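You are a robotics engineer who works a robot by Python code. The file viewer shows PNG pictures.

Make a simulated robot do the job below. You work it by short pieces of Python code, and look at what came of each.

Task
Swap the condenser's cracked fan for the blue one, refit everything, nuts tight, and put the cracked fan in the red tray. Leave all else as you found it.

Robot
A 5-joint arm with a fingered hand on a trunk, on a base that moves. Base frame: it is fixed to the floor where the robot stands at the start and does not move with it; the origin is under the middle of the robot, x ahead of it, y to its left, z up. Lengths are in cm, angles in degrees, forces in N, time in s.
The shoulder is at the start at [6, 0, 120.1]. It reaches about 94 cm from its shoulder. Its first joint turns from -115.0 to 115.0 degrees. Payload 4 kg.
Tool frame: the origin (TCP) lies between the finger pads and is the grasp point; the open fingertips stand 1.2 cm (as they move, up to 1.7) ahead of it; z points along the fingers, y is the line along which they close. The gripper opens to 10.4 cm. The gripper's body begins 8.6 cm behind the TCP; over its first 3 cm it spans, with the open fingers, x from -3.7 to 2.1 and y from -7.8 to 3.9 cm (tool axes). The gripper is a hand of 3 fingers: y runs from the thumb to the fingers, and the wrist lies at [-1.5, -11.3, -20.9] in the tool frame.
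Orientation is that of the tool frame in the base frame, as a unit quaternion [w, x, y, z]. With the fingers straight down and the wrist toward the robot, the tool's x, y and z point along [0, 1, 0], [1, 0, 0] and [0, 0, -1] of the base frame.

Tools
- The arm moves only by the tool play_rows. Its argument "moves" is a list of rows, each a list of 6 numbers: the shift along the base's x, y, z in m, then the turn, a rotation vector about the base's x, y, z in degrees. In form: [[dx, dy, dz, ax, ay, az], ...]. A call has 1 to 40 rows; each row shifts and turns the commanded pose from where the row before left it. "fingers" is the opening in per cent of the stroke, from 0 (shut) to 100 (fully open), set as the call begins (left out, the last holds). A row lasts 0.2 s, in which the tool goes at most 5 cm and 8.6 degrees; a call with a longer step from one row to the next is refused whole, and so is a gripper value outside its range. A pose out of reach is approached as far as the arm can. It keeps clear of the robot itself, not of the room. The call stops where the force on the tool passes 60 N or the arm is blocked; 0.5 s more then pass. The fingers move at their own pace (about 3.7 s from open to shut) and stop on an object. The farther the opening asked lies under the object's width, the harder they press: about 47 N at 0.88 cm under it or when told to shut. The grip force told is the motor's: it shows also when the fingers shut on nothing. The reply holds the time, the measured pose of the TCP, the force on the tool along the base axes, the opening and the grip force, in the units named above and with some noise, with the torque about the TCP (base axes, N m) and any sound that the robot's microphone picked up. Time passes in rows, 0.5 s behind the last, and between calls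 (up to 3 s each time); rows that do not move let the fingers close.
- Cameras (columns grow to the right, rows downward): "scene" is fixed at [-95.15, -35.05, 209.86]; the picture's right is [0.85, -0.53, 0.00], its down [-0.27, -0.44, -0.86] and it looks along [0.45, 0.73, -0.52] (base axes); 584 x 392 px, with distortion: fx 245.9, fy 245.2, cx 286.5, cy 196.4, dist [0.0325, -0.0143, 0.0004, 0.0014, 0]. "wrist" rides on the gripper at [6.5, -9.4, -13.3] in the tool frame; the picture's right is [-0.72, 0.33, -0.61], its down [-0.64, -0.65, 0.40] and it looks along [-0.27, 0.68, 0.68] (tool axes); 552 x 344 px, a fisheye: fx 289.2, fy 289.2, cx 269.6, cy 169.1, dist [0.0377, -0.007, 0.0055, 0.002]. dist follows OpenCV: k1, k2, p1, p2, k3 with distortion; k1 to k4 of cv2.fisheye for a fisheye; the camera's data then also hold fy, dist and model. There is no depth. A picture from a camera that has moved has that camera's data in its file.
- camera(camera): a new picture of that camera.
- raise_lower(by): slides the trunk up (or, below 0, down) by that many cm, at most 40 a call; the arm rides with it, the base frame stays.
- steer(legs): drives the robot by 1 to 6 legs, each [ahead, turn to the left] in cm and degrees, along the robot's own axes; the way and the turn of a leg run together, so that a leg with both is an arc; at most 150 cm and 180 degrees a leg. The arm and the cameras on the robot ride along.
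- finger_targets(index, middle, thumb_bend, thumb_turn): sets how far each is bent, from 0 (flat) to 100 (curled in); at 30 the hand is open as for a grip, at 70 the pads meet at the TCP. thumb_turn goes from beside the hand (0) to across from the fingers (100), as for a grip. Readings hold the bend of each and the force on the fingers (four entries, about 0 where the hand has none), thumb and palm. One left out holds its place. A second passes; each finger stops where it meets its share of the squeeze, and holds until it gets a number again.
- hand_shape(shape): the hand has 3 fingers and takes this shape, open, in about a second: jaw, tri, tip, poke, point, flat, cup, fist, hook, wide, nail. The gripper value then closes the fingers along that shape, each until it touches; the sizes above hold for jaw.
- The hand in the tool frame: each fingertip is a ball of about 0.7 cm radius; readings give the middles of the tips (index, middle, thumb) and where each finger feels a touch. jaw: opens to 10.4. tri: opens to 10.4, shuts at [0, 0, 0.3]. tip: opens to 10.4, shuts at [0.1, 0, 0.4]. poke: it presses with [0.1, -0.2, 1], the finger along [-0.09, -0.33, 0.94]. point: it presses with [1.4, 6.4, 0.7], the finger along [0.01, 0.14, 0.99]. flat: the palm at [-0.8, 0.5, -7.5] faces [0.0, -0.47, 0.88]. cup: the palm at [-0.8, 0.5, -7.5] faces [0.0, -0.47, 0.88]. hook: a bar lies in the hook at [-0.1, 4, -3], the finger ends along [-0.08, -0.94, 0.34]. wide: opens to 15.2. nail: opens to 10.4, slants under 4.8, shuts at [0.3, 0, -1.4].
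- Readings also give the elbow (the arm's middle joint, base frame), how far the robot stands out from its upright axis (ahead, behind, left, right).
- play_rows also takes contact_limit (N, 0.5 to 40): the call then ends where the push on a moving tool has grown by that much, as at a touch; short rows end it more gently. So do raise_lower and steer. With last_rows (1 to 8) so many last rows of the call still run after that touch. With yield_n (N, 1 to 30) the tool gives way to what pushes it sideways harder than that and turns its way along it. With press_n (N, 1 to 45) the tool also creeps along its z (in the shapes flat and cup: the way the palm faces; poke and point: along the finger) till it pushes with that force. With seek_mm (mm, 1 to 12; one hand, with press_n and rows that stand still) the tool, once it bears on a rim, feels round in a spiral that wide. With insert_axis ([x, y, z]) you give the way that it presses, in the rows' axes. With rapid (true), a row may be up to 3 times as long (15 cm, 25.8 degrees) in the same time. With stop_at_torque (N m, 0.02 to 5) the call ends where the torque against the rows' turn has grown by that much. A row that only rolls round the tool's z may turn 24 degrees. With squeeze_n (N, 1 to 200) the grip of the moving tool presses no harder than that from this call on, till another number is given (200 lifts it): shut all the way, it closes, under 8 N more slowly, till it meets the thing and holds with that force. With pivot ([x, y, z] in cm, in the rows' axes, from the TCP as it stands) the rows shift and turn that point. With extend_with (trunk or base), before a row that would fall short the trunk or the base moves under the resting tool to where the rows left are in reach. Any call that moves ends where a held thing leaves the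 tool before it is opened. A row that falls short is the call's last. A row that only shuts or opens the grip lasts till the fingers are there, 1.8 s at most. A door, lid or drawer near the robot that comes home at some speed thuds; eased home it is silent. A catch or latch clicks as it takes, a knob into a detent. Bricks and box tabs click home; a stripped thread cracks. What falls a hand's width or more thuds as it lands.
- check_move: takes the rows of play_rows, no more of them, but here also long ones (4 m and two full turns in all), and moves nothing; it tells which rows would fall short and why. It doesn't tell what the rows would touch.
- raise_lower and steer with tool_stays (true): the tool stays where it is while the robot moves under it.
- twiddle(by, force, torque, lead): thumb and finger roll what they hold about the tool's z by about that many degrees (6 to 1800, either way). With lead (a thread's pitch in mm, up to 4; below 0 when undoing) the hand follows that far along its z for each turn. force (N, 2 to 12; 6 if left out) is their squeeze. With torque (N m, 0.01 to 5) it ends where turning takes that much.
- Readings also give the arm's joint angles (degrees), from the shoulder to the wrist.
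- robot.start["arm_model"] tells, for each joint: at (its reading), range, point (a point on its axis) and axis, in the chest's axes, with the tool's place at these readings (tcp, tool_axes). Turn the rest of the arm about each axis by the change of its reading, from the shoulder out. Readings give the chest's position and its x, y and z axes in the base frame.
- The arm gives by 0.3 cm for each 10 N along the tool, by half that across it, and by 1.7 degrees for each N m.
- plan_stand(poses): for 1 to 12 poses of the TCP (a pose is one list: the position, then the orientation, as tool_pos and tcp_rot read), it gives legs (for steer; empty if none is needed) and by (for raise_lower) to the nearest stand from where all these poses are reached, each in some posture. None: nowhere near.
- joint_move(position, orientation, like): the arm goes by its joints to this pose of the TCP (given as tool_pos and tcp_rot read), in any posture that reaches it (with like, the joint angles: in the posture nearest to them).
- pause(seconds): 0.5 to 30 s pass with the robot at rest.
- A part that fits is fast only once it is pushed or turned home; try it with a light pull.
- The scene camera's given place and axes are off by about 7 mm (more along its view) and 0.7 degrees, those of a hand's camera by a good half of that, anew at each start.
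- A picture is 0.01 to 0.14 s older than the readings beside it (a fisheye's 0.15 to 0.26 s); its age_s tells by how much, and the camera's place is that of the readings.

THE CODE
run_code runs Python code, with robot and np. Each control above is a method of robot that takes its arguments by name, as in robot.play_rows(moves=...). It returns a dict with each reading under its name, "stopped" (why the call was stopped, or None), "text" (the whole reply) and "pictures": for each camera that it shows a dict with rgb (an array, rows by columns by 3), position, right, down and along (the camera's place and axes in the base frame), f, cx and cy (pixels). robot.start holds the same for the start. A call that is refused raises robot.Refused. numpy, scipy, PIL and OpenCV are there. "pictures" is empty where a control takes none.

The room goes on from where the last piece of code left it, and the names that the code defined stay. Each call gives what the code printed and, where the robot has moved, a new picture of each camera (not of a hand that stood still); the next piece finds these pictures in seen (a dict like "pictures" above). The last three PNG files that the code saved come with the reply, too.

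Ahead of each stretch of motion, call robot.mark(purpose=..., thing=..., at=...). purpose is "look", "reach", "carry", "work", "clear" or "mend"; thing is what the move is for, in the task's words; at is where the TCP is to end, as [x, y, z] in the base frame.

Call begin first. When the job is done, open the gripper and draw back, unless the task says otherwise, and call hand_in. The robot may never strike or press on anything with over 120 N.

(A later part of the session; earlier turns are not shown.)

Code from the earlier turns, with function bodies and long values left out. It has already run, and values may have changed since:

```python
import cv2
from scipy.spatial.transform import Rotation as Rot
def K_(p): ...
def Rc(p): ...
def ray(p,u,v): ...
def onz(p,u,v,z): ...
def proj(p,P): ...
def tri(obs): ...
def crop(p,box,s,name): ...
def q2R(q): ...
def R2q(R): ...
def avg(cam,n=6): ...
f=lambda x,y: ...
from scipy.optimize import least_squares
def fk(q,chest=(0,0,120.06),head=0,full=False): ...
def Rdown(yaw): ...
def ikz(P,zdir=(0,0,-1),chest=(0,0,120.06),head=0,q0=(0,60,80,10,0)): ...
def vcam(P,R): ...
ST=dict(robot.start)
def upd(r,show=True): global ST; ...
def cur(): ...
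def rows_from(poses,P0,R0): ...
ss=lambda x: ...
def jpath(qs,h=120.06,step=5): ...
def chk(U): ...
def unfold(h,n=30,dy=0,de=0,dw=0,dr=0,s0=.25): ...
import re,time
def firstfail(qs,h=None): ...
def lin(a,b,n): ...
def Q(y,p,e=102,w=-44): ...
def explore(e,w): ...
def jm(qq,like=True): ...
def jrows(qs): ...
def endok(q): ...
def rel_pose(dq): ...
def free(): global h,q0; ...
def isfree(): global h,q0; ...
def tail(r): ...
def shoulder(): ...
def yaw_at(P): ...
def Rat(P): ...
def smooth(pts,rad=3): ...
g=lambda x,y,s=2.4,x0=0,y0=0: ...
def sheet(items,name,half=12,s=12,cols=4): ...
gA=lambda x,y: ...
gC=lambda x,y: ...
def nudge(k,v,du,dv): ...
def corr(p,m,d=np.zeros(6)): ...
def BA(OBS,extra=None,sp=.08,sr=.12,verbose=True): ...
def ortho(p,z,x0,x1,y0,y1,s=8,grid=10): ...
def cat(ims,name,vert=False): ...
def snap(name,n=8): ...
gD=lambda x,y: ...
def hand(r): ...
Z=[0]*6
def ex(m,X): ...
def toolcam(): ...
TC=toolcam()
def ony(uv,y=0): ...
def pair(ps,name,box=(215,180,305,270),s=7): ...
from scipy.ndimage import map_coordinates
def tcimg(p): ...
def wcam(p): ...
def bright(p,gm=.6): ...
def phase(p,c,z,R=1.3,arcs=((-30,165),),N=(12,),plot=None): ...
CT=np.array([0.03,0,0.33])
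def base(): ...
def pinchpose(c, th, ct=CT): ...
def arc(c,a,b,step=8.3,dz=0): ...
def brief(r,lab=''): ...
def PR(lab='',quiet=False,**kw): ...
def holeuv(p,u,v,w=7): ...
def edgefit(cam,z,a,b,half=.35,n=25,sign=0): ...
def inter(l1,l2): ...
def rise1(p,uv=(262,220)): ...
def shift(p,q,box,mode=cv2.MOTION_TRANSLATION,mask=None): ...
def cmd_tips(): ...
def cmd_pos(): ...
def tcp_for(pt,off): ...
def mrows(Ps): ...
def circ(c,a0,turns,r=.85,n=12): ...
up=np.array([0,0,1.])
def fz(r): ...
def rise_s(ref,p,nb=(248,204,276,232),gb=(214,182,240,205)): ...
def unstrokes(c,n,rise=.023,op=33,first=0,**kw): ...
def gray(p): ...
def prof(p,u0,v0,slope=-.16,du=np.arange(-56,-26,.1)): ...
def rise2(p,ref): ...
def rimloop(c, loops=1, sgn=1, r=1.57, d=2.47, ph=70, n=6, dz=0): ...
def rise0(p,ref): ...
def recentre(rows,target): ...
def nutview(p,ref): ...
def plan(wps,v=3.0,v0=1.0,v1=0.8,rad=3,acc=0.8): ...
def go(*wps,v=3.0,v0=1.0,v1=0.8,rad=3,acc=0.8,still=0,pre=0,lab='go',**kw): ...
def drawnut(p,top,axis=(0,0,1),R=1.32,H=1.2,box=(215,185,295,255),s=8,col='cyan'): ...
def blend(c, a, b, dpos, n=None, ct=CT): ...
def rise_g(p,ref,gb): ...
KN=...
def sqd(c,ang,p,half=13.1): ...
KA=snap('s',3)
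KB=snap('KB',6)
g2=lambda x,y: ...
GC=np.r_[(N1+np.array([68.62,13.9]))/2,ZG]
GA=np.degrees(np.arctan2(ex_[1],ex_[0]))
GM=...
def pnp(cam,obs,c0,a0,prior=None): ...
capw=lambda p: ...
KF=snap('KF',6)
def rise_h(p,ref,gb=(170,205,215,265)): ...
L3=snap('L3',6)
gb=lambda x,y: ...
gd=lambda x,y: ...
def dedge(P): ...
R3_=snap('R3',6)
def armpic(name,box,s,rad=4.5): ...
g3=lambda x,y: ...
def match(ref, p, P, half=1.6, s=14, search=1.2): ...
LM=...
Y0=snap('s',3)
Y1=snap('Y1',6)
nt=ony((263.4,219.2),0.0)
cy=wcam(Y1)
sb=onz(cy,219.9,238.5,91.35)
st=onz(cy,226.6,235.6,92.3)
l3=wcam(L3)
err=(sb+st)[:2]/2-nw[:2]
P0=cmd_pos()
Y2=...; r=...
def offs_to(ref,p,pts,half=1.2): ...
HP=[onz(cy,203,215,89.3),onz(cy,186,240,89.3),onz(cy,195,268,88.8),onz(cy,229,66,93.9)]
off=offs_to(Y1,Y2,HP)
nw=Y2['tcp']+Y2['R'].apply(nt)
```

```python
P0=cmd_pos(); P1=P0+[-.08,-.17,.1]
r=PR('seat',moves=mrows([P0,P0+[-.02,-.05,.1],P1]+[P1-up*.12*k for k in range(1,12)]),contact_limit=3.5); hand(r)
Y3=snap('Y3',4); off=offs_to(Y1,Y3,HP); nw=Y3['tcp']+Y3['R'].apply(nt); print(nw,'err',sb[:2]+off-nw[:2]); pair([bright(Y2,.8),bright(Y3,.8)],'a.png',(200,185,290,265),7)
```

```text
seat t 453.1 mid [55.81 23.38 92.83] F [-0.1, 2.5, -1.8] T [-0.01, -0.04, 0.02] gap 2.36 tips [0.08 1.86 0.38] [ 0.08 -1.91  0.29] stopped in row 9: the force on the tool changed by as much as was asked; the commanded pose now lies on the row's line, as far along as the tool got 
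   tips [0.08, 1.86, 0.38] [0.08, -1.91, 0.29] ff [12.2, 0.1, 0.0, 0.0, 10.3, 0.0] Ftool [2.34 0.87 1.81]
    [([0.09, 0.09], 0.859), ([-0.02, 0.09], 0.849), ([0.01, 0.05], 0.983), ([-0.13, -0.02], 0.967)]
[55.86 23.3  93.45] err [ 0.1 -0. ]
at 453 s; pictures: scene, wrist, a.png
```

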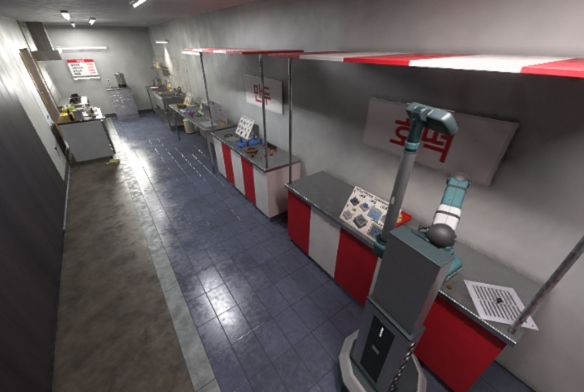

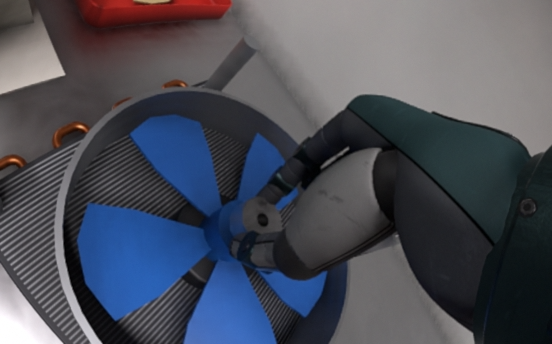

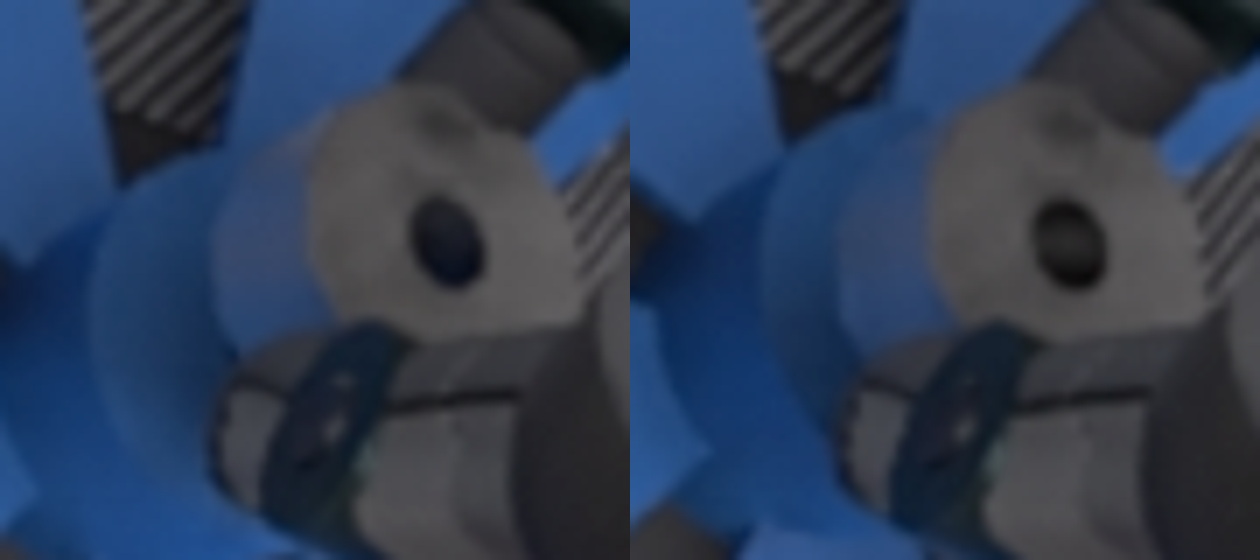

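```python
P0=cmd_pos(); print(P0)
c3=np.array([55.94,23.3,92.75])
r=PR('start',moves=mrows([P0,P0+[.02,.1,-.15]])+arc(c3,0,-35,6,dz=-.05)+[Z]*2); tail(r)
r=PR('pull',moves=[[0,0,.0035,0,0,0]]+[Z]*3)
Y4=snap('Y4',3); pair([bright(Y3,.8),bright(Y4,.8)],'a.png',(200,185,290,265),7)
```

```text
[55.91 23.18 93.28]
start t 455.4 mid [55.88 23.47 92.87] F [-2.28, 3.11, 2.26] T [-0.01, 0.01, 0.0] gap 2.35 tips [0.18 1.86 0.37] [-0.02 -1.92  0.32]  
   ['mean force: [-2.28, 3.11, 2.26]', 'touch: [[0.04, 1.45, 0.27], -, [0.14, -1.33, 0.35]]', 'joint angles: [-21.6, 65.0, 0.0, 114.2, 0.0, -45.0, 43.0]', 'stops so far: 3']
pull t 456.3 mid [55.96 23.39 92.93] F [-0.3, 3.03, -3.89] T [0.03, -0.03, 0.04] gap 2.3 tips [0.18 1.86 0.37] [-0.02 -1.92  0.32]
at 456 s; pictures: scene, wrist, a.png
```

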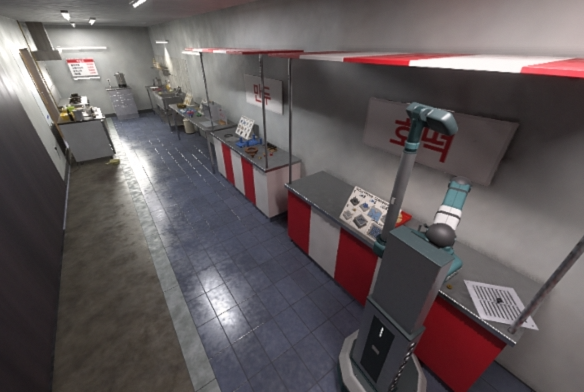

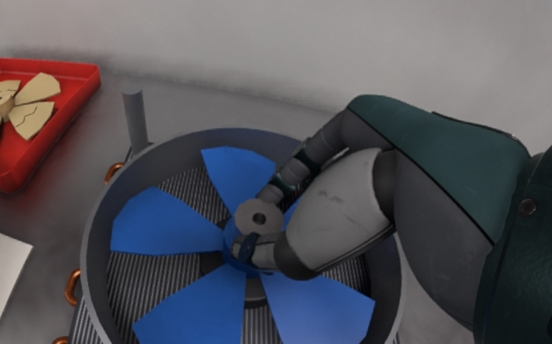

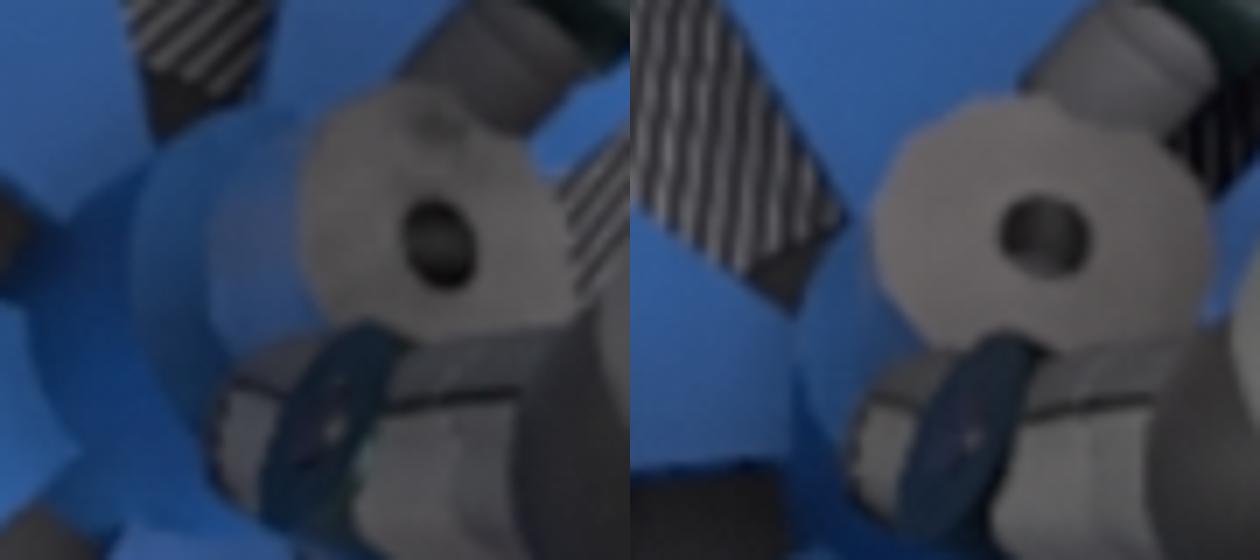

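```python
c3=np.array([55.92,23.37,92.42])
PR('upright',moves=[Z]+arc(c3,-35,0,dz=-.35),fingers=36)
YS=[snap('s',3)]
def hgt(p,c,w=9):
    o,d=ray(wcam(p),*holeuv(p,261,219,w)); t=(np.array(c[:2])-o[:2])@d[:2]/(d[:2]@d[:2]); return o+t*d
print(hgt(YS[0],c3))
for k in range(4):
    PR('roll',moves=recentre(rimloop(c3,2,sgn=-1,r=1.62,d=2.6),tcp_for(c3+up*(.27-.09*k),CT)),fingers=36); YS.append(snap('s',2)); m=rise_h(YS[-1],YS[0],(190,180,225,215)); print('   ',m,hgt(YS[-1],c3))
    if m[0]<.85 or np.abs(m[1]).max()>7 or ST['stopped']: break
pair([bright(YS[0],.8),bright(YS[-1],.8)],'a.png',(185,175,295,270),6)
```

```text
upright t 459.1 mid [55.82 23.38 92.89] F [-0.8, -0.1, -0.6] T [0.0, -0.02, -0.02] gap 3.85 tips [0.01 2.58 0.33] [ 0.01 -2.71  0.3 ]  
[55.93 23.42 93.31]
roll t 467.3 mid [55.86 23.43 92.59] F [-0.1, -0.7, -0.1] T [-0.02, -0.01, 0.02] gap 3.57 tips [0.01 2.58 0.33] [-0.02 -2.7   0.32]  
    (0.902, array([5.  , 4.23]), -0.211) [55.88 23.15 93.29]
roll t 475.6 mid [55.79 23.24 92.43] F [0.6, 0.2, 0.1] T [0.01, 0.01, 0.0] gap 3.72 tips [0.01 2.58 0.33] [-0.02 -2.7   0.32]  
    (0.911, array([2.5 , 3.24]), -0.346) [55.86 23.07 92.93]
roll t 483.8 mid [55.72 23.28 92.58] F [0.7, 0.0, 0.9] T [-0.03, 0.06, -0.01] gap 3.72 tips [0.07 2.5  0.39] [-0.02 -2.78  0.24]  
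    (0.904, array([5.26, 5.25]), -0.455) [55.83 22.94 93.24]
roll t 492.1 mid [55.66 23.4  92.48] F [-0.3, 0.1, 0.4] T [0.01, 0.02, 0.0] gap 3.82 tips [-0.02  2.45  0.27] [-0.02 -2.78  0.24]  
    (0.966, array([2.94, 2.53]), -0.585) [55.9  23.29 92.88]
at 492 s; pictures: scene, wrist, a.png
```

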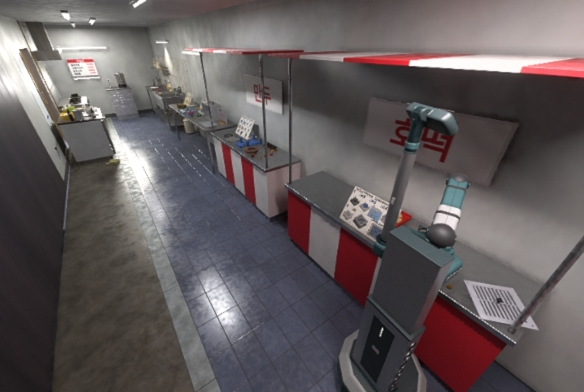

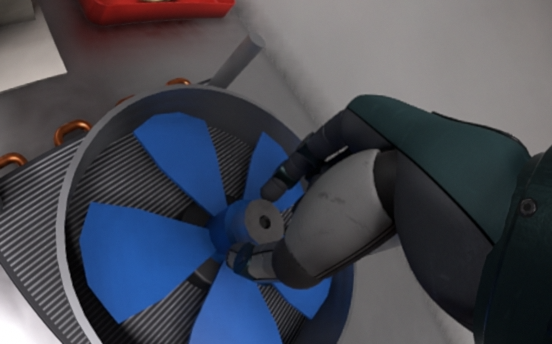

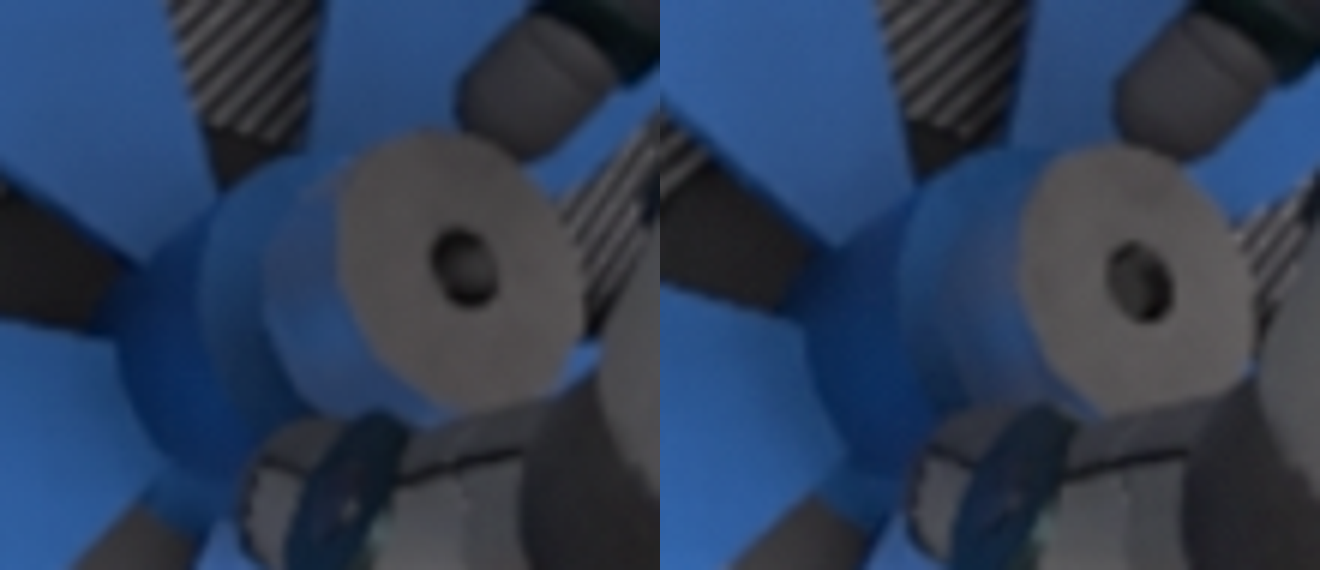

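```python
def tighten(c,th,op,n=4,tq=.15,sq=14,step=4):
    for k in range(n):
        r=PR('back',True,moves=([Z] if k or ST['grasp_force']>3 else [])+arc(c,th,33),fingers=op)
        r=PR('tight',moves=[Z]+arc(c,33,-33,step),fingers=0,squeeze_n=sq,stop_at_torque=tq); th=-33
        ex_=[l for l in r['text'].split('\n') if re.search('sound|heard|click|crack',l)]
        if ex_: print(ex_)
        if r['stopped']: return r
def theta():
    y=cur()[1].as_matrix()[:,1]; return np.degrees(np.arctan2(y[1],y[0]))-yaw_at(cur()[0])
r=tighten(c3,0,36,n=3); print(theta())
Y5=snap('Y5',3); pair([bright(Y5,.8)],'a.png',(200,185,290,265),7)
```

```text
tight t 503.4 mid [55.82 23.53 92.53] F [1.1, 1.8, 0.7] T [0.01, -0.04, 0.15] gap 2.4 tips [0.11 1.77 0.42] [-0.09 -1.9   0.19]  
tight t 511.1 mid [55.58 23.48 92.55] F [0.7, -4.4, 0.8] T [-0.02, -0.03, 0.16] gap 2.35 tips [0.13 1.66 0.25] [-0.15 -1.97  0.32] stopped in row 11: the torque grew by the amount asked; the commanded pose is now the measured one 
5.1312095426016455
at 511 s; pictures: scene, wrist, a.png
```

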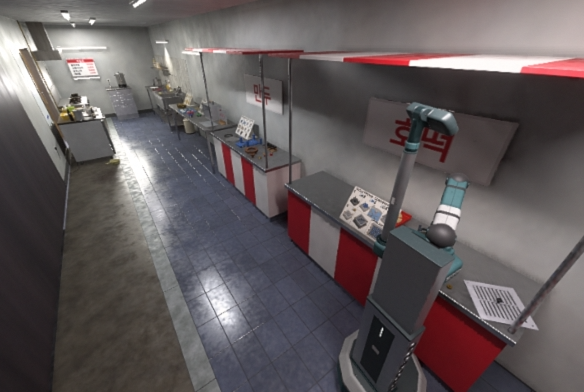

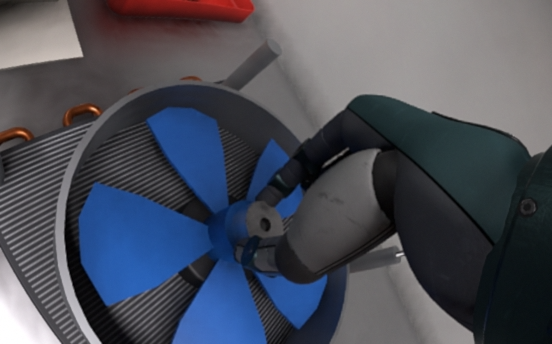

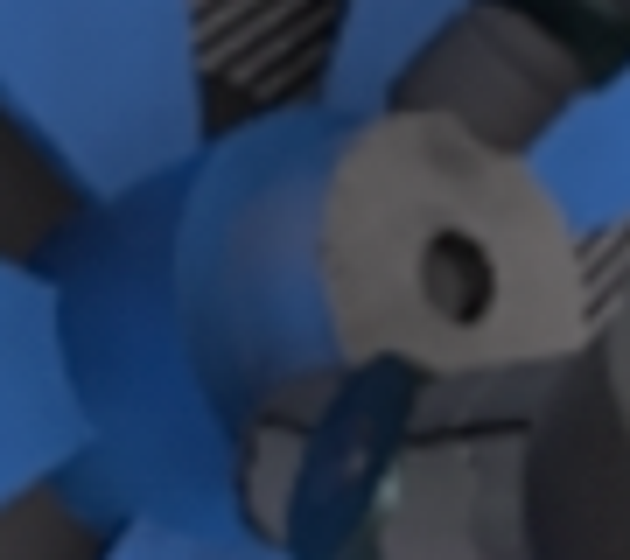

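```python
def ph3(p,z=92.9,R=1.47,w=9):
    cc=onz(wcam(p),*holeuv(p,263,221,w),z); y=np.degrees(np.arctan2(*p['R'].as_matrix()[1::-1,1]))
    return phase(p,cc,z,R=R,arcs=((y+25,y+135),(y-85,y-35)))
print(ph3(Y5))
th=5
for k in range(3):
    r=PR('tight',moves=arc(c3,th,th-7,3)+[Z]*2); th-=7; p=snap('s',6); print('   ',ph3(p),r['finger forces'],[l for l in r['text'].split('\n') if re.search('sound|heard|click|crack',l)])
    if r['wrist_torque'][2]>.27: break
```

```text
[(12, 'R 1.501 c 55.856 23.225 amp 0.007 phase 27.2')]
tight t 512.4 mid [55.67 24.26 92.56] F [-0.59, 5.08, 0.31] T [0.04, 0.01, 0.04] gap 2.19 tips [0.02 1.62 0.32] [ 0.84 -1.57  0.21]  
    [(12, 'R 1.286 c 55.897 23.483 amp 0.016 phase 29.4')] [11.4, 0.0, 0.0, 0.1, 10.8, 0.1] []
tight t 513.7 mid [55.75 24.25 92.55] F [-3.12, 10.73, 0.24] T [0.02, 0.01, 0.02] gap 2.0 tips [0.15 1.56 0.36] [ 0.51 -1.59  0.33]  
    [(12, 'R 1.307 c 55.968 23.472 amp 0.009 phase 14.9')] [12.4, 0.1, 0.0, 0.0, 14.1, 0.0] []
tight t 514.9 mid [55.77 24.16 92.46] F [-2.45, 13.55, 0.15] T [0.03, 0.0, -0.01] gap 2.09 tips [0.15 1.56 0.36] [ 0.16 -1.66  0.38]  
    [(12, 'R 1.363 c 55.838 23.396 amp 0.017 phase 4.9')] [13.6, 0.0, 0.0, 0.0, 14.4, 0.0] []
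at 515 s; pictures: scene, wrist
```

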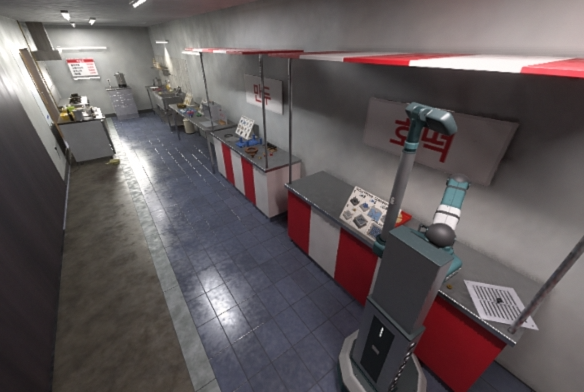

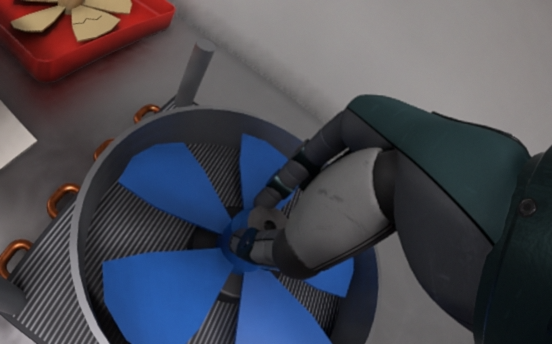

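```python
robot.mark(purpose='mend',thing='hub nut',at=[55.9,23.35,92.8])
print('cmd',cmd_pos(),'meas',cur()[0],theta(),ST['joint angles'])
r=PR('open',moves=[Z]*2,fingers=40); print('cmd',cmd_pos(),'meas',cur()[0],theta(),ST['joint angles'])
Y6=snap('Y6',6); print(pinchpose(c3,theta()))
print(hgt(Y6,c3),onz(wcam(Y6),*holeuv(Y6,266,224,9),92.9))
for k in('post','pipe2','tray','foot'): print(k,match(R3_,Y6,LM[k],half=2 if k!='post' else 1.2))
pair([bright(p,.7),bright(Y6,.7)],'a.png',(215,185,305,265),7)
```

```text
cmd [55.8  23.43 92.76] meas [55.85 23.94 92.79] -16.486067369828515 [-23.3, 62.2, 0.0, 110.3, 0.0, -31.7, 18.7]
open t 517.0 mid [55.83 23.97 92.48] F [-0.87, 2.11, 0.12] T [-0.01, 0.03, 0.02] gap 4.34 tips [-0.06  2.85  0.33] [-0.05 -2.93  0.25]  
cmd [55.8  23.5  92.75] meas [55.87 23.97 92.78] -16.185278669486838 [-23.4, 62.3, 0.0, 110.2, 0.0, -31.6, 18.9]
(array([55.93, 23.28, 92.74]), Rotation.from_matrix(array([[-0.12,  0.99, -0.03],
                            [ 0.97,  0.12,  0.2 ],
                            [ 0.2 , -0.  , -0.98]])), array([-22.78,  62.17, 110.25, -30.94,  18.82]))
[55.9  23.31 92.76] [55.8  23.33 92.9 ]
post (array([-0.34, -0.09]), 0.934)
pipe2 (array([-0.16,  0.09]), 0.878)
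tray (array([-0.05,  0.16]), 0.971)
foot (array([-0.12, -0.05]), 0.998)
at 517 s; pictures: scene, wrist, a.png
```

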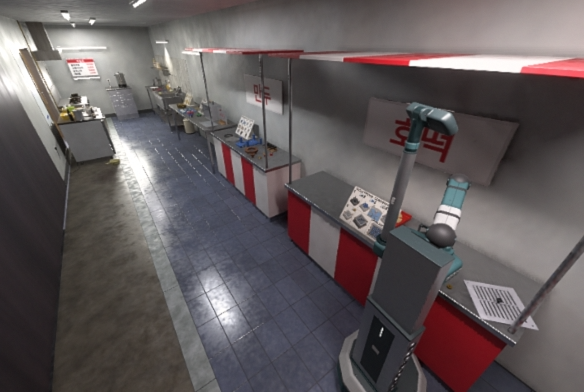

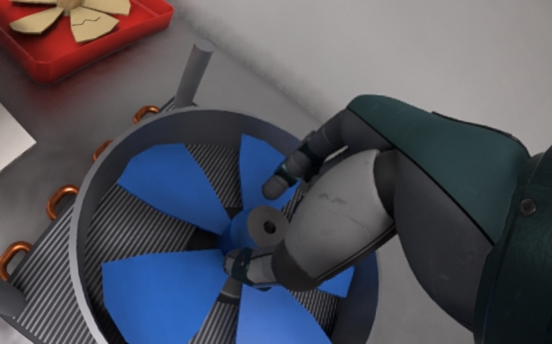

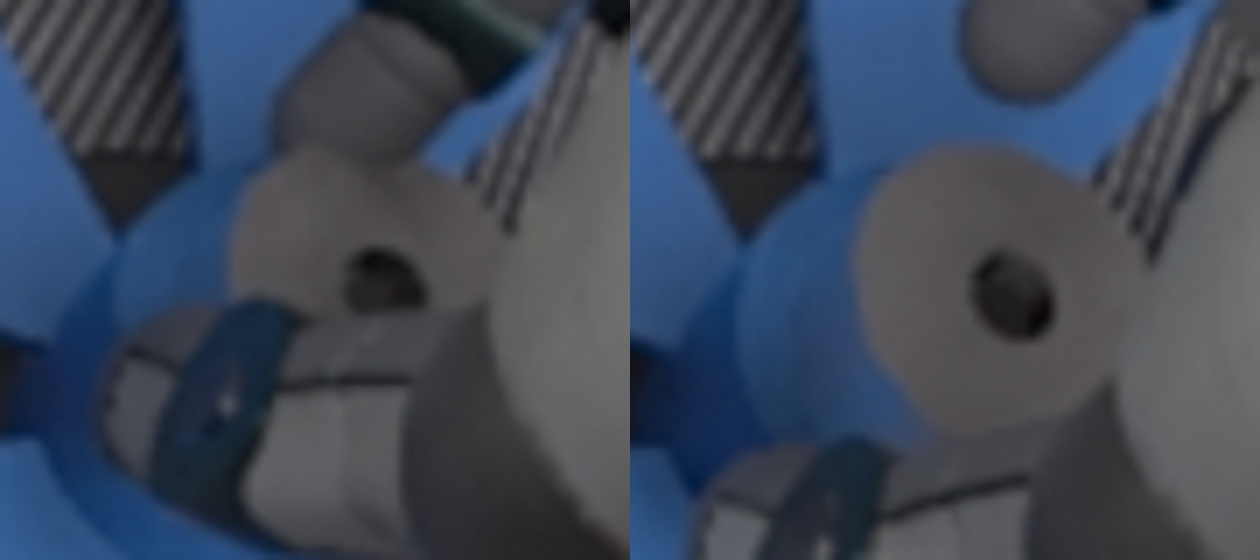

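```python
def phase2(p,z,R,uv,arcs,w=9):
    cam=wcam(p); c=onz(cam,*holeuv(p,*uv,w),z); an=np.concatenate([np.arange(a,b,1.5) for a,b in arcs]); rs=np.arange(R-.25,R+.25,.01)
    P=np.array([[c[0]+r*np.cos(a),c[1]+r*np.sin(a),z] for a in np.radians(an) for r in rs]); q=proj(cam,P)
    I=map_coordinates(gray(p),[q[:,1],q[:,0]],order=3).reshape(len(an),len(rs))
    G=np.abs(np.gradient(I,axis=1)); W=G.max(1); W=np.minimum(W/np.median(W),1.3); G=np.maximum(G-.5*G.max(1,keepdims=True),0)
    re_=(G*rs).sum(1)/G.sum(1); a=np.radians(an)
    M=np.c_[np.ones_like(a),np.cos(a),np.sin(a),np.cos(2*a),np.sin(2*a),np.cos(12*a),np.sin(12*a)]
    s=least_squares(lambda x:np.r_[W*(M@x-re_),x[3:5]*.3],[R,0,0,0,0,0,0],loss='cauchy',f_scale=.02).x
    return 'R %.2f amp %.3f phase %.1f'%(s[0],np.hypot(s[5],s[6]),(np.degrees(np.arctan2(s[6],s[5]))/12)%30)
AR=((-60,175),)
print([phase2(q,92.9,1.48,(264,222),AR) for q in YS[-2:]],phase2(Y6,92.9,1.48,(269,227),AR))
robot.mark(purpose='work',thing='hub nut',at=[55.9,23.3,92.7])
def to_pinch(c,th,n=None):
    # rows from the present commanded pose to the pinch pose (c,th)
    t0=theta(); P0=cmd_pos(); m0=P0+cur()[1].apply(CT); return blend(c,t0,th,np.array(c)-m0,n)
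c3=np.array([55.9,23.3,92.35])
r=PR('centre',moves=to_pinch(c3,14)+[Z]*2,fingers=36); Y7=snap('s',6); print(phase2(Y7,92.9,1.48,(263,221),AR),hgt(Y7,c3),onz(TC,*holeuv(Y7,263,221,9),-.2))
r=PR('pinch',moves=[Z]*3,fingers=0,squeeze_n=30); print(r['finger forces'])
r=PR('tight',moves=arc(c3,14,-12,2.5),stop_at_torque=.28); tail(r); print(theta())
```

```text
['R 1.47 amp 0.021 phase 29.0', 'R 1.46 amp 0.010 phase 5.6'] R 1.50 amp 0.022 phase 29.4
centre t 518.7 mid [55.92 23.29 92.36] F [0.12, -0.18, 0.31] T [0.0, 0.02, -0.01] gap 3.6 tips [0.17 2.68 0.41] [-0.06 -2.76  0.29]  
R 1.50 amp 0.020 phase 0.3 [55.9  23.28 92.9 ] [-0.03 -0.06 -0.2 ]
pinch t 520.6 mid [55.94 23.22 92.39] F [0.56, -0.03, -0.16] T [0.03, -0.05, -0.02] gap 1.82 tips [-0.02  1.71  0.4 ] [ 0.01 -1.87  0.23]  
[29.9, 0.0, 0.0, 0.0, 29.2, 0.0]
tight t 524.0 mid [55.79 23.3  92.38] F [3.4, -4.9, 0.9] T [-0.01, -0.04, 0.27] gap 1.76 tips [0.16 1.64 0.36] [-0.5  -1.9   0.15] stopped in row 11: the torque grew by the amount asked; the commanded pose is now the measured one 
   ['touch: [[0.02, 1.33, 0.4], -, [-0.34, -1.56, 0.16]]', 'joint angles: [-23.9, 61.8, 0.0, 109.2, 0.0, -28.7, 5.6]', 'stops so far: 3', 'stopped in row 11: the torque grew by the amount asked; the commanded pose is now the measured one']
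-4.756690169725708
at 524 s; pictures: scene, wrist
```

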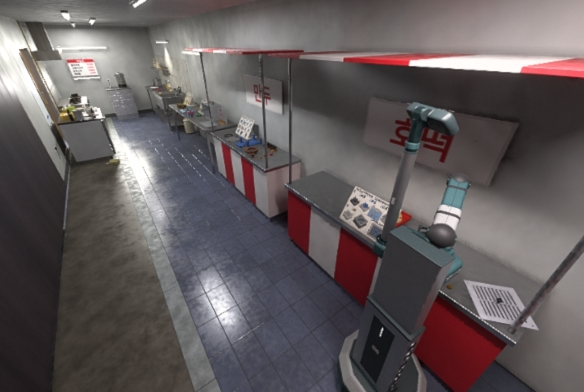

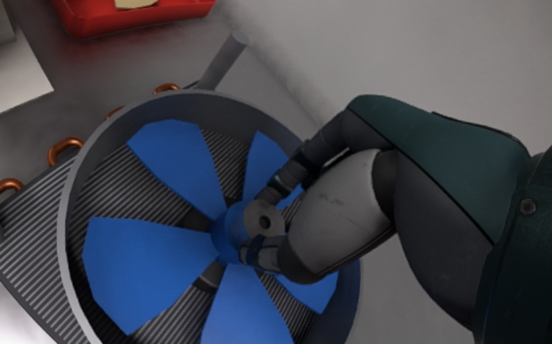

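```python
robot.mark(purpose='clear',thing='hub nut',at=[55.9,23.3,96])
r=PR('open',moves=[Z]+to_pinch(c3+up*1.0,0,2)+[Z],fingers=44); Y8=snap('s',8)
print(phase2(Y8,92.9,1.48,(253,225),AR),theta())
cat([ortho(bright(wcam(q),.8),92.9,53.4,58.4,20.8,25.8,s=100,grid=0) for q in (Y6,Y7,Y8)],'a.png')
```

```text
open t 526.4 mid [55.8  23.33 93.31] F [0.4, -0.2, 0.6] T [0.01, 0.03, 0.02] gap 4.63 tips [0.02 2.96 0.41] [-0.02 -3.18  0.28]  
R 1.46 amp 0.020 phase 25.6 -0.5005932630690495
at 526 s; pictures: scene, wrist, a.png
```

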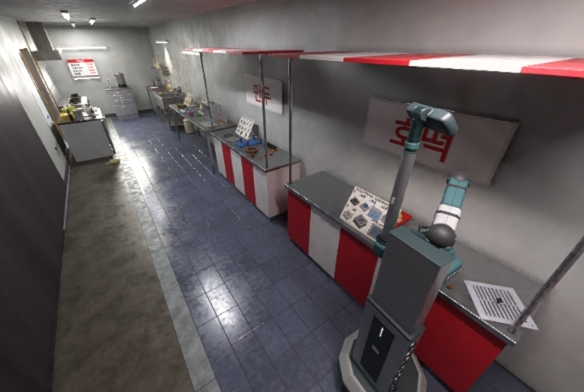

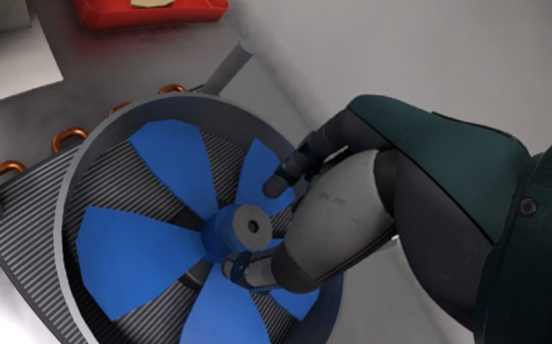

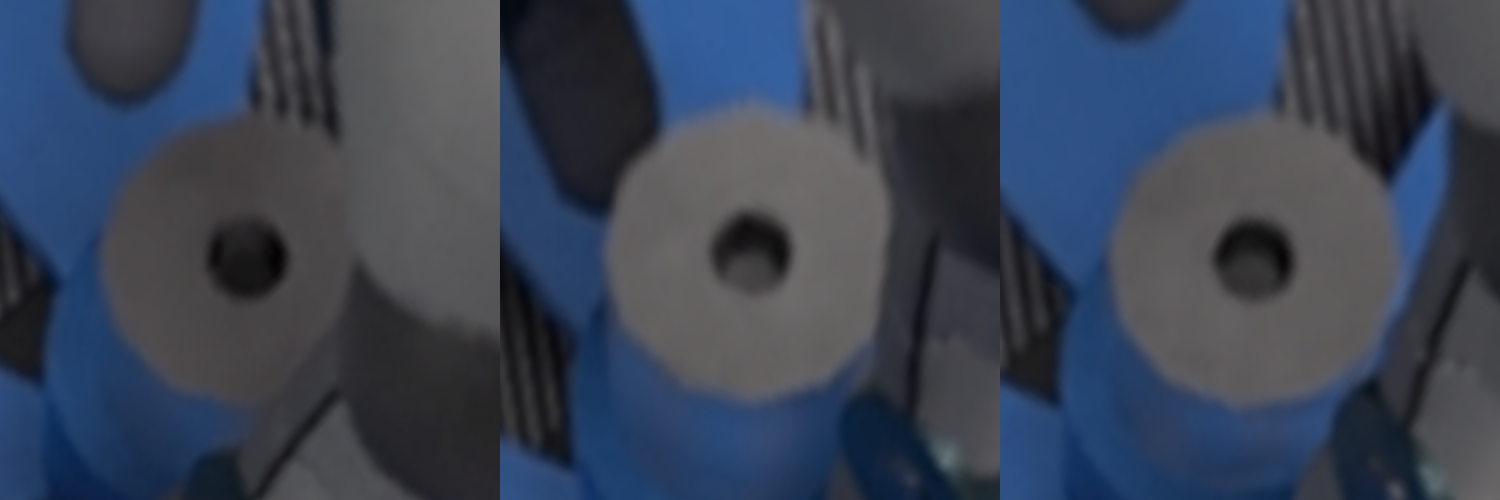

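```python
robot.mark(purpose='reach',thing='grille knob',at=[52.3,-22.6,85.3])
r=go((55.9,23.3,99),(55,0,98.5),(52.3,-22.6,93),(52.3,-22.6,87.8),v=4,v0=.8,rad=5,v1=.5,fingers=37,still=2)
G1=snap('G1',6); crop(bright(G1,.8),(0,0,420,344),2.8,'a.png')
```

```text
go t 530.4 mid [ 52.27 -22.49  87.42] F [-0.08, -0.53, 0.05] T [-0.01, 0.01, 0.01] gap 3.95 tips [-0.06  2.63  0.44] [ 0.05 -2.7   0.32]  
   ['mean force: [-0.08, -0.53, 0.05]', 'joint angles: [29.3, 68.7, 0.0, 108.0, 0.0, -33.8, 0.3]', 'stops so far: 3']
at 530 s; pictures: scene, wrist, a.png
```

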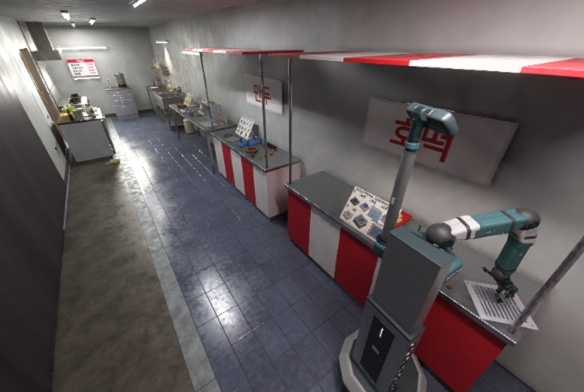

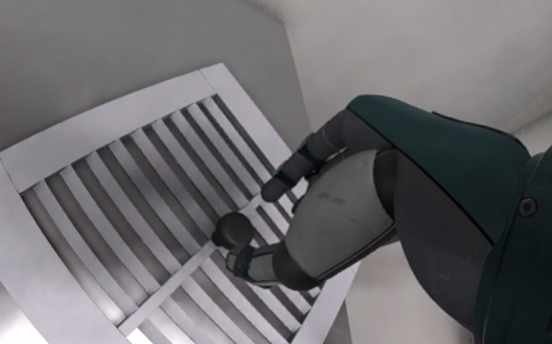

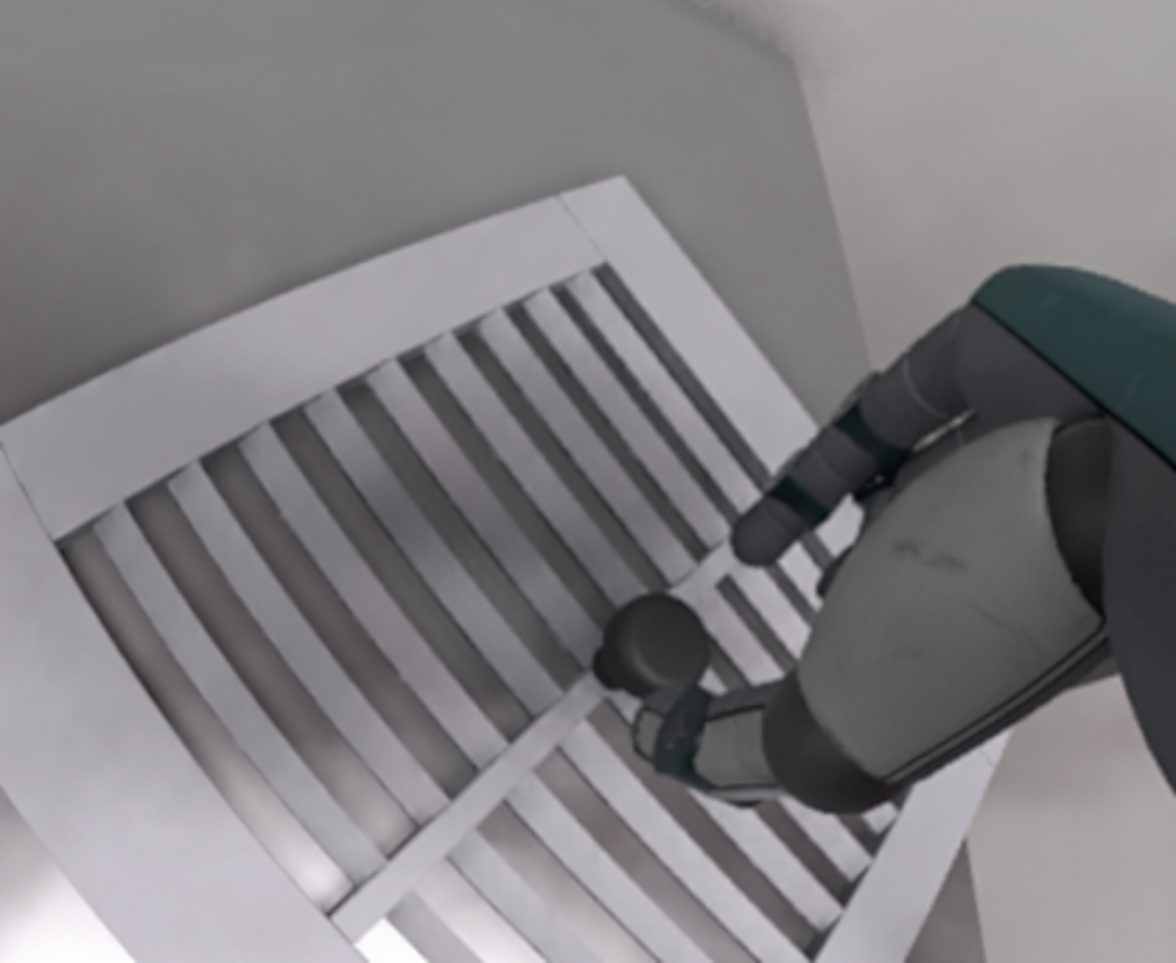

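```python
GL={'oL':[(-9,13),(12,13)],'oB':[(13,12),(13,2)],'oR':[(2,-13),(12,-13)],'oF':[(-13,-1),(-13,8)],'iF':[(-9.2,1),(-9.2,9)],'iB':[(9.2,9),(9.2,3)],'iR':[(1,-9.9),(8,-9.9)]}
GOUT={'oL':(0,1),'oB':(1,0),'oR':(0,-1),'oF':(-1,0),'iF':(1,0),'iB':(-1,0),'iR':(0,1)}
GOFF={k:0. for k in GL}
from matplotlib.path import Path as MPath
HANDP=MPath([(215,262),(235,190),(258,160),(285,125),(345,90),(552,90),(552,344),(440,344),(392,243),(300,297),(255,292)])
def gpose(p,x0,prior=None,sig=None,lines=('oL','oB','oR','oF','iF','iB'),res=False):
    cam=wcam(p); I=cv2.GaussianBlur(gray(p),(0,0),.6); x=np.array(x0,float)
    P=[];N=[];K=[]
    for k in lines:
        a,b=np.array(GL[k],float); n=int(np.linalg.norm(b-a)*2)
        for s in np.linspace(0,1,n): P.append([*(a+(b-a)*s+GOFF[k]*np.array(GOUT[k])),0]); N.append([*GOUT[k],0]); K.append(k)
    P=np.array(P);N=np.array(N,float);K=np.array(K)
    tr=lambda x,Q:Rot.from_euler('xyz',x[3:],degrees=True).apply(Q)+x[:3]
    for W in (7,4,2.5):
        uv=proj(cam,tr(x,P)); t=proj(cam,tr(x,P+.1*np.cross(N,up)))-uv; t/=np.linalg.norm(t,axis=1)[:,None]; n=np.c_[-t[:,1],t[:,0]]
        n*=np.sign(((proj(cam,tr(x,P+.1*N))-uv)*n).sum(1))[:,None]
        ok=(uv[:,0]>5)&(uv[:,0]<546)&(uv[:,1]>5)&(uv[:,1]<338)&~HANDP.contains_points(uv)
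        O=np.arange(-W,W+.01,.1); S=uv[:,None]+n[:,None]*O[None,:,None]
        G=np.gradient(map_coordinates(I,[S[...,1],S[...,0]],order=3,mode='nearest'),axis=1)*10
        G=np.where(np.isin(K,('iF','iB','iR'))[:,None],-G,np.abs(G)); j=G.argmax(1); ok&=(G.max(1)>2.5)&(j>0)&(j<len(O)-1)
        E=uv+n*O[j][:,None]
        def fn(x):
            r=((proj(cam,tr(x,P[ok]))-E[ok])*n[ok]).sum(1); r=np.sign(r)*np.sqrt(np.log1p((r/.5)**2))*.6
            ex_=[]
            if prior is not None: ex_+=list((tr(x,np.array([GM['cap']]))[0]-prior)/.1)
            if sig is not None: ex_+=list((x-np.array(x0))/sig)
            return np.r_[r,ex_]
        x=least_squares(fn,x).x
    r=((proj(cam,tr(x,P))-E)*n).sum(1); sc=((proj(cam,tr(x,P+N))-proj(cam,tr(x,P)))*n).sum(1)
    info={k:(int((ok&(K==k)).sum()),round(float(np.median(-(r/sc)[ok&(K==k)])),2)) for k in lines if (ok&(K==k)).any()}
    return (x,info) if res else x
flat=np.array([3,3,.15,.25,.25,9])
for nm,p in (('A',None),('KN',KN),('KA',KA),('KB',KB)):
    if p is not None: print(nm,*gpose(p,[*GC,0,0,GA],sig=flat,res=True)); print('   free',gpose(p,[*GC,0,0,GA],sig=np.array([3,3,.2,9,9,9])))
for nm,p in (('KF',KF),('G1',G1)): print(nm,*gpose(p,[52.3,-22.45,82.85,0,0,-45.5],sig=flat,res=True)); print('   free',gpose(p,[52.3,-22.45,82.85,0,0,-45.5],sig=np.array([3,3,.2,9,9,9])))
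print('knob',onz(wcam(G1),*g(668,639,2.8),85.5),G1['tcp'],cmd_pos())
```

```text
Traceback (most recent call last):
  File "code120", line 5, in <module>
    from matplotlib.path import Path as MPath
ModuleNotFoundError: No module named 'matplotlib'
at 530 s; pictures: none, as the robot has not moved
```

```python
HM=np.zeros((344,552),np.uint8); cv2.fillPoly(HM,[np.array([(215,262),(235,190),(258,160),(285,125),(345,90),(552,90),(552,344),(440,344),(392,243),(300,297),(255,292)],np.int32)],1)
inhand=lambda uv:HM[np.clip(uv[:,1].round().astype(int),0,343),np.clip(uv[:,0].round().astype(int),0,551)]>0
gtr=lambda x,Q:Rot.from_euler('xyz',x[3:],degrees=True).apply(Q)+x[:3]
def gpose(p,x0,prior=None,sig=None,lines=('oL','oB','oR','oF','iF','iB'),res=False):
    cam=wcam(p); I=cv2.GaussianBlur(gray(p),(0,0),.6); x=np.array(x0,float)
    P=[];N=[];K=[]
    for k in lines:
        a,b=np.array(GL[k],float); n=int(np.linalg.norm(b-a)*2)
        for s in np.linspace(0,1,n): P.append([*(a+(b-a)*s+GOFF[k]*np.array(GOUT[k])),0]); N.append([*GOUT[k],0]); K.append(k)
    P=np.array(P);N=np.array(N,float);K=np.array(K); tr=gtr
    for W in (7,4,2.5):
        uv=proj(cam,tr(x,P)); t=proj(cam,tr(x,P+.1*np.cross(N,up)))-uv; t/=np.linalg.norm(t,axis=1)[:,None]; n=np.c_[-t[:,1],t[:,0]]
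        n*=np.sign(((proj(cam,tr(x,P+.1*N))-uv)*n).sum(1))[:,None]
        ok=(uv[:,0]>5)&(uv[:,0]<546)&(uv[:,1]>5)&(uv[:,1]<338)&~inhand(uv)
        O=np.arange(-W,W+.01,.1); S=uv[:,None]+n[:,None]*O[None,:,None]
        G=np.gradient(map_coordinates(I,[S[...,1],S[...,0]],order=3,mode='nearest'),axis=1)*10
        G=np.where(np.isin(K,('iF','iB','iR'))[:,None],-G,np.abs(G)); j=G.argmax(1); ok&=(G.max(1)>2.5)&(j>0)&(j<len(O)-1)
        E_=uv+n*O[j][:,None]
        def fn(x):
            r=((proj(cam,tr(x,P[ok]))-E_[ok])*n[ok]).sum(1); r=np.sign(r)*np.sqrt(np.log1p((r/(W/5))**2))*.6
            e=[]
            if prior is not None: e+=list((tr(x,np.array([GM['cap']]))[0]-prior)/.1)
            if sig is not None: e+=list((x-np.array(x0))/sig)
            return np.r_[r,e]
        x=least_squares(fn,x).x
    r=((proj(cam,tr(x,P))-E_)*n).sum(1); sc=((proj(cam,tr(x,P+N))-proj(cam,tr(x,P)))*n).sum(1)
    info={k:(int((ok&(K==k)).sum()),round(float(np.median(-(r/sc)[ok&(K==k)])),2)) for k in lines if (ok&(K==k)).any()}
    return (x,info) if res else x
flat=np.array([3,3,.1,.1,.1,9])
for nm,p in (('KN',KN),('KA',KA),('KB',KB)):
    print(nm,*gpose(p,[*GC,0,0,GA],sig=flat,res=True)); print('   free',gpose(p,[*GC,0,0,GA],sig=np.array([3,3,.2,9,9,9])))
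for nm,p in (('KF',KF),('G1',G1)): print(nm,*gpose(p,[52.3,-22.45,82.85,0,0,-45.5],sig=flat,res=True)); print('   free',gpose(p,[52.3,-22.45,82.85,0,0,-45.5],sig=np.array([3,3,.2,9,9,9])))
print('knob',onz(wcam(G1),*g(668,639,2.8),85.5),G1['tcp'],cmd_pos())
```

```text
KN [55.89 23.09 94.52  0.06 -0.02  8.72] {'oL': (42, -0.01), 'oB': (17, 0.02), 'oR': (17, -0.04), 'iF': (16, -0.0), 'iB': (12, -0.23)}
   free [55.9  23.01 94.56  0.66  0.24  8.81]
KA [55.91 23.11 94.46  0.06 -0.01  8.74] {'oL': (40, -0.0), 'oB': (16, 0.02), 'oR': (20, -0.03), 'iF': (16, -0.0), 'iB': (11, -0.22)}
   free [55.91 23.05 94.48  0.35  0.1   8.77]
KB [55.91 23.08 94.45  0.05  0.01  8.73] {'oL': (40, -0.0), 'oB': (16, -0.0), 'oR': (20, -0.02), 'iF': (16, -0.0), 'iB': (11, -0.23)}
   free [55.92 23.03 94.47  0.3   0.15  8.77]
KF [ 52.13 -22.42  82.67   0.09  -0.05 -45.47] {'oL': (41, -0.0), 'oB': (14, 0.04), 'oR': (19, -0.04), 'iF': (16, -0.0), 'iB': (9, -0.24)}
   free [ 52.07 -22.46  82.67   0.51  -0.02 -45.47]
G1 [ 52.19 -22.5   82.7    0.1   -0.06 -45.52] {'oL': (41, -0.0), 'oB': (17, 0.06), 'oR': (18, -0.05), 'iF': (16, -0.01), 'iB': (12, -0.26)}
   free [ 52.13 -22.52  82.69   0.61  -0.14 -45.58]
knob [ 52.44 -22.42  85.5 ] [ 52.3 -22.5  87.8] [ 52.25 -22.57  87.81]
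at 530 s; pictures: scene, wrist
```

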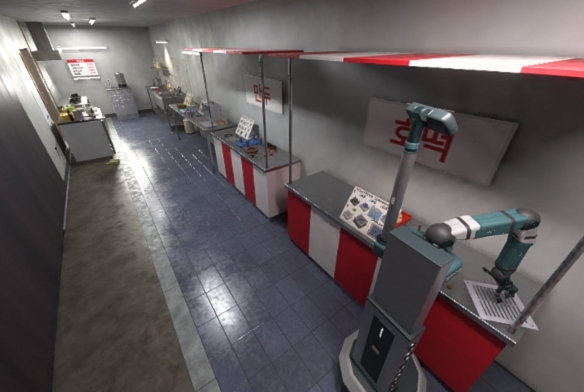

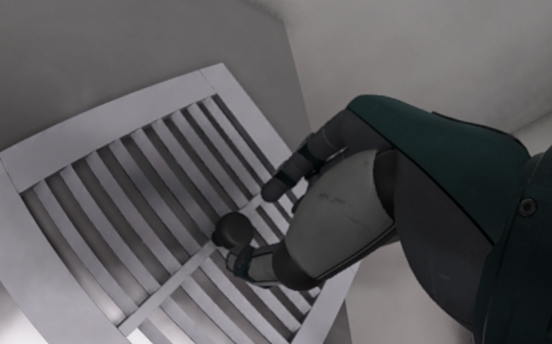

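```python
GOFF['iB']=-.23
ck_=np.array([52.31,-22.44,84.98])
r=PR('down',moves=to_pinch(ck_,-1.1,4)+[Z],fingers=32)
r=PR('pinch',moves=[Z]*4,fingers=0,squeeze_n=22); hand(r)
G2=snap('G2',4); fr=np.array([3,3,.5,9,9,9]); x2=gpose(G2,[52.15,-22.5,82.7,0,0,-45.5],sig=fr); print(x2,theta())
robot.mark(purpose='carry',thing='grille',at=[55.87,23.3,97.1])
P0=cmd_pos()
r=go(P0+up*4,v=1,v0=.25,acc=.2,v1=.6,still=2); hand(r)
G3=snap('G3',4); x3=gpose(G3,x2+[0,0,4,0,0,0],sig=fr,res=True); print(x3)
pair([bright(G2,.6),bright(G3,.6)],'a.png',(215,185,305,265),7)
```

```text
down t 532.0 mid [ 52.23 -22.36  84.78] F [-0.6, 0.3, -0.6] T [-0.03, -0.05, 0.0] gap 3.3 tips [-0.01  2.35  0.45] [-0.01 -2.56  0.37]  
pinch t 533.8 mid [ 52.31 -22.41  84.88] F [0.13, -0.44, 0.51] T [0.02, 0.0, 0.02] gap 1.89 tips [0.   1.7  0.36] [ 0.03 -1.7   0.35]  
   tips [0.0, 1.7, 0.36] [0.03, -1.7, 0.35] ff [20.9, 0.1, 0.0, 0.0, 21.6, 0.0] Ftool [-0.31  0.34 -0.51]
[ 52.19 -22.38  82.59   0.2   -0.13 -45.43] -0.6782216437215958
go t 535.5 mid [ 52.33 -22.41  89.06] F [0.0, -0.1, -2.6] T [0.01, 0.0, 0.01] gap 1.85 tips [0.   1.7  0.36] [ 0.06 -1.57  0.26]  
   ['mean force: [0.0, -0.1, -2.6]', 'touch: [[0.13, 1.32, 0.44], -, [-0.03, -1.13, 0.39]]', 'joint angles: [29.2, 66.3, 0.0, 110.1, 0.0, -33.6, 0.7]', 'stops so far: 3']
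   tips [0.0, 1.7, 0.36] [0.06, -1.57, 0.26] ff [19.4, 0.0, 0.0, 0.1, 19.8, 0.0] Ftool [-0.1   0.04  2.6 ]
(array([ 52.15, -22.35,  86.69,  -0.18,  -0.13, -44.78]), {'oL': (40, -0.0), 'oB': (17, 0.01), 'oR': (20, -0.01), 'iF': (16, 0.0), 'iB': (11, -0.01)})
at 536 s; pictures: scene, wrist, a.png
```

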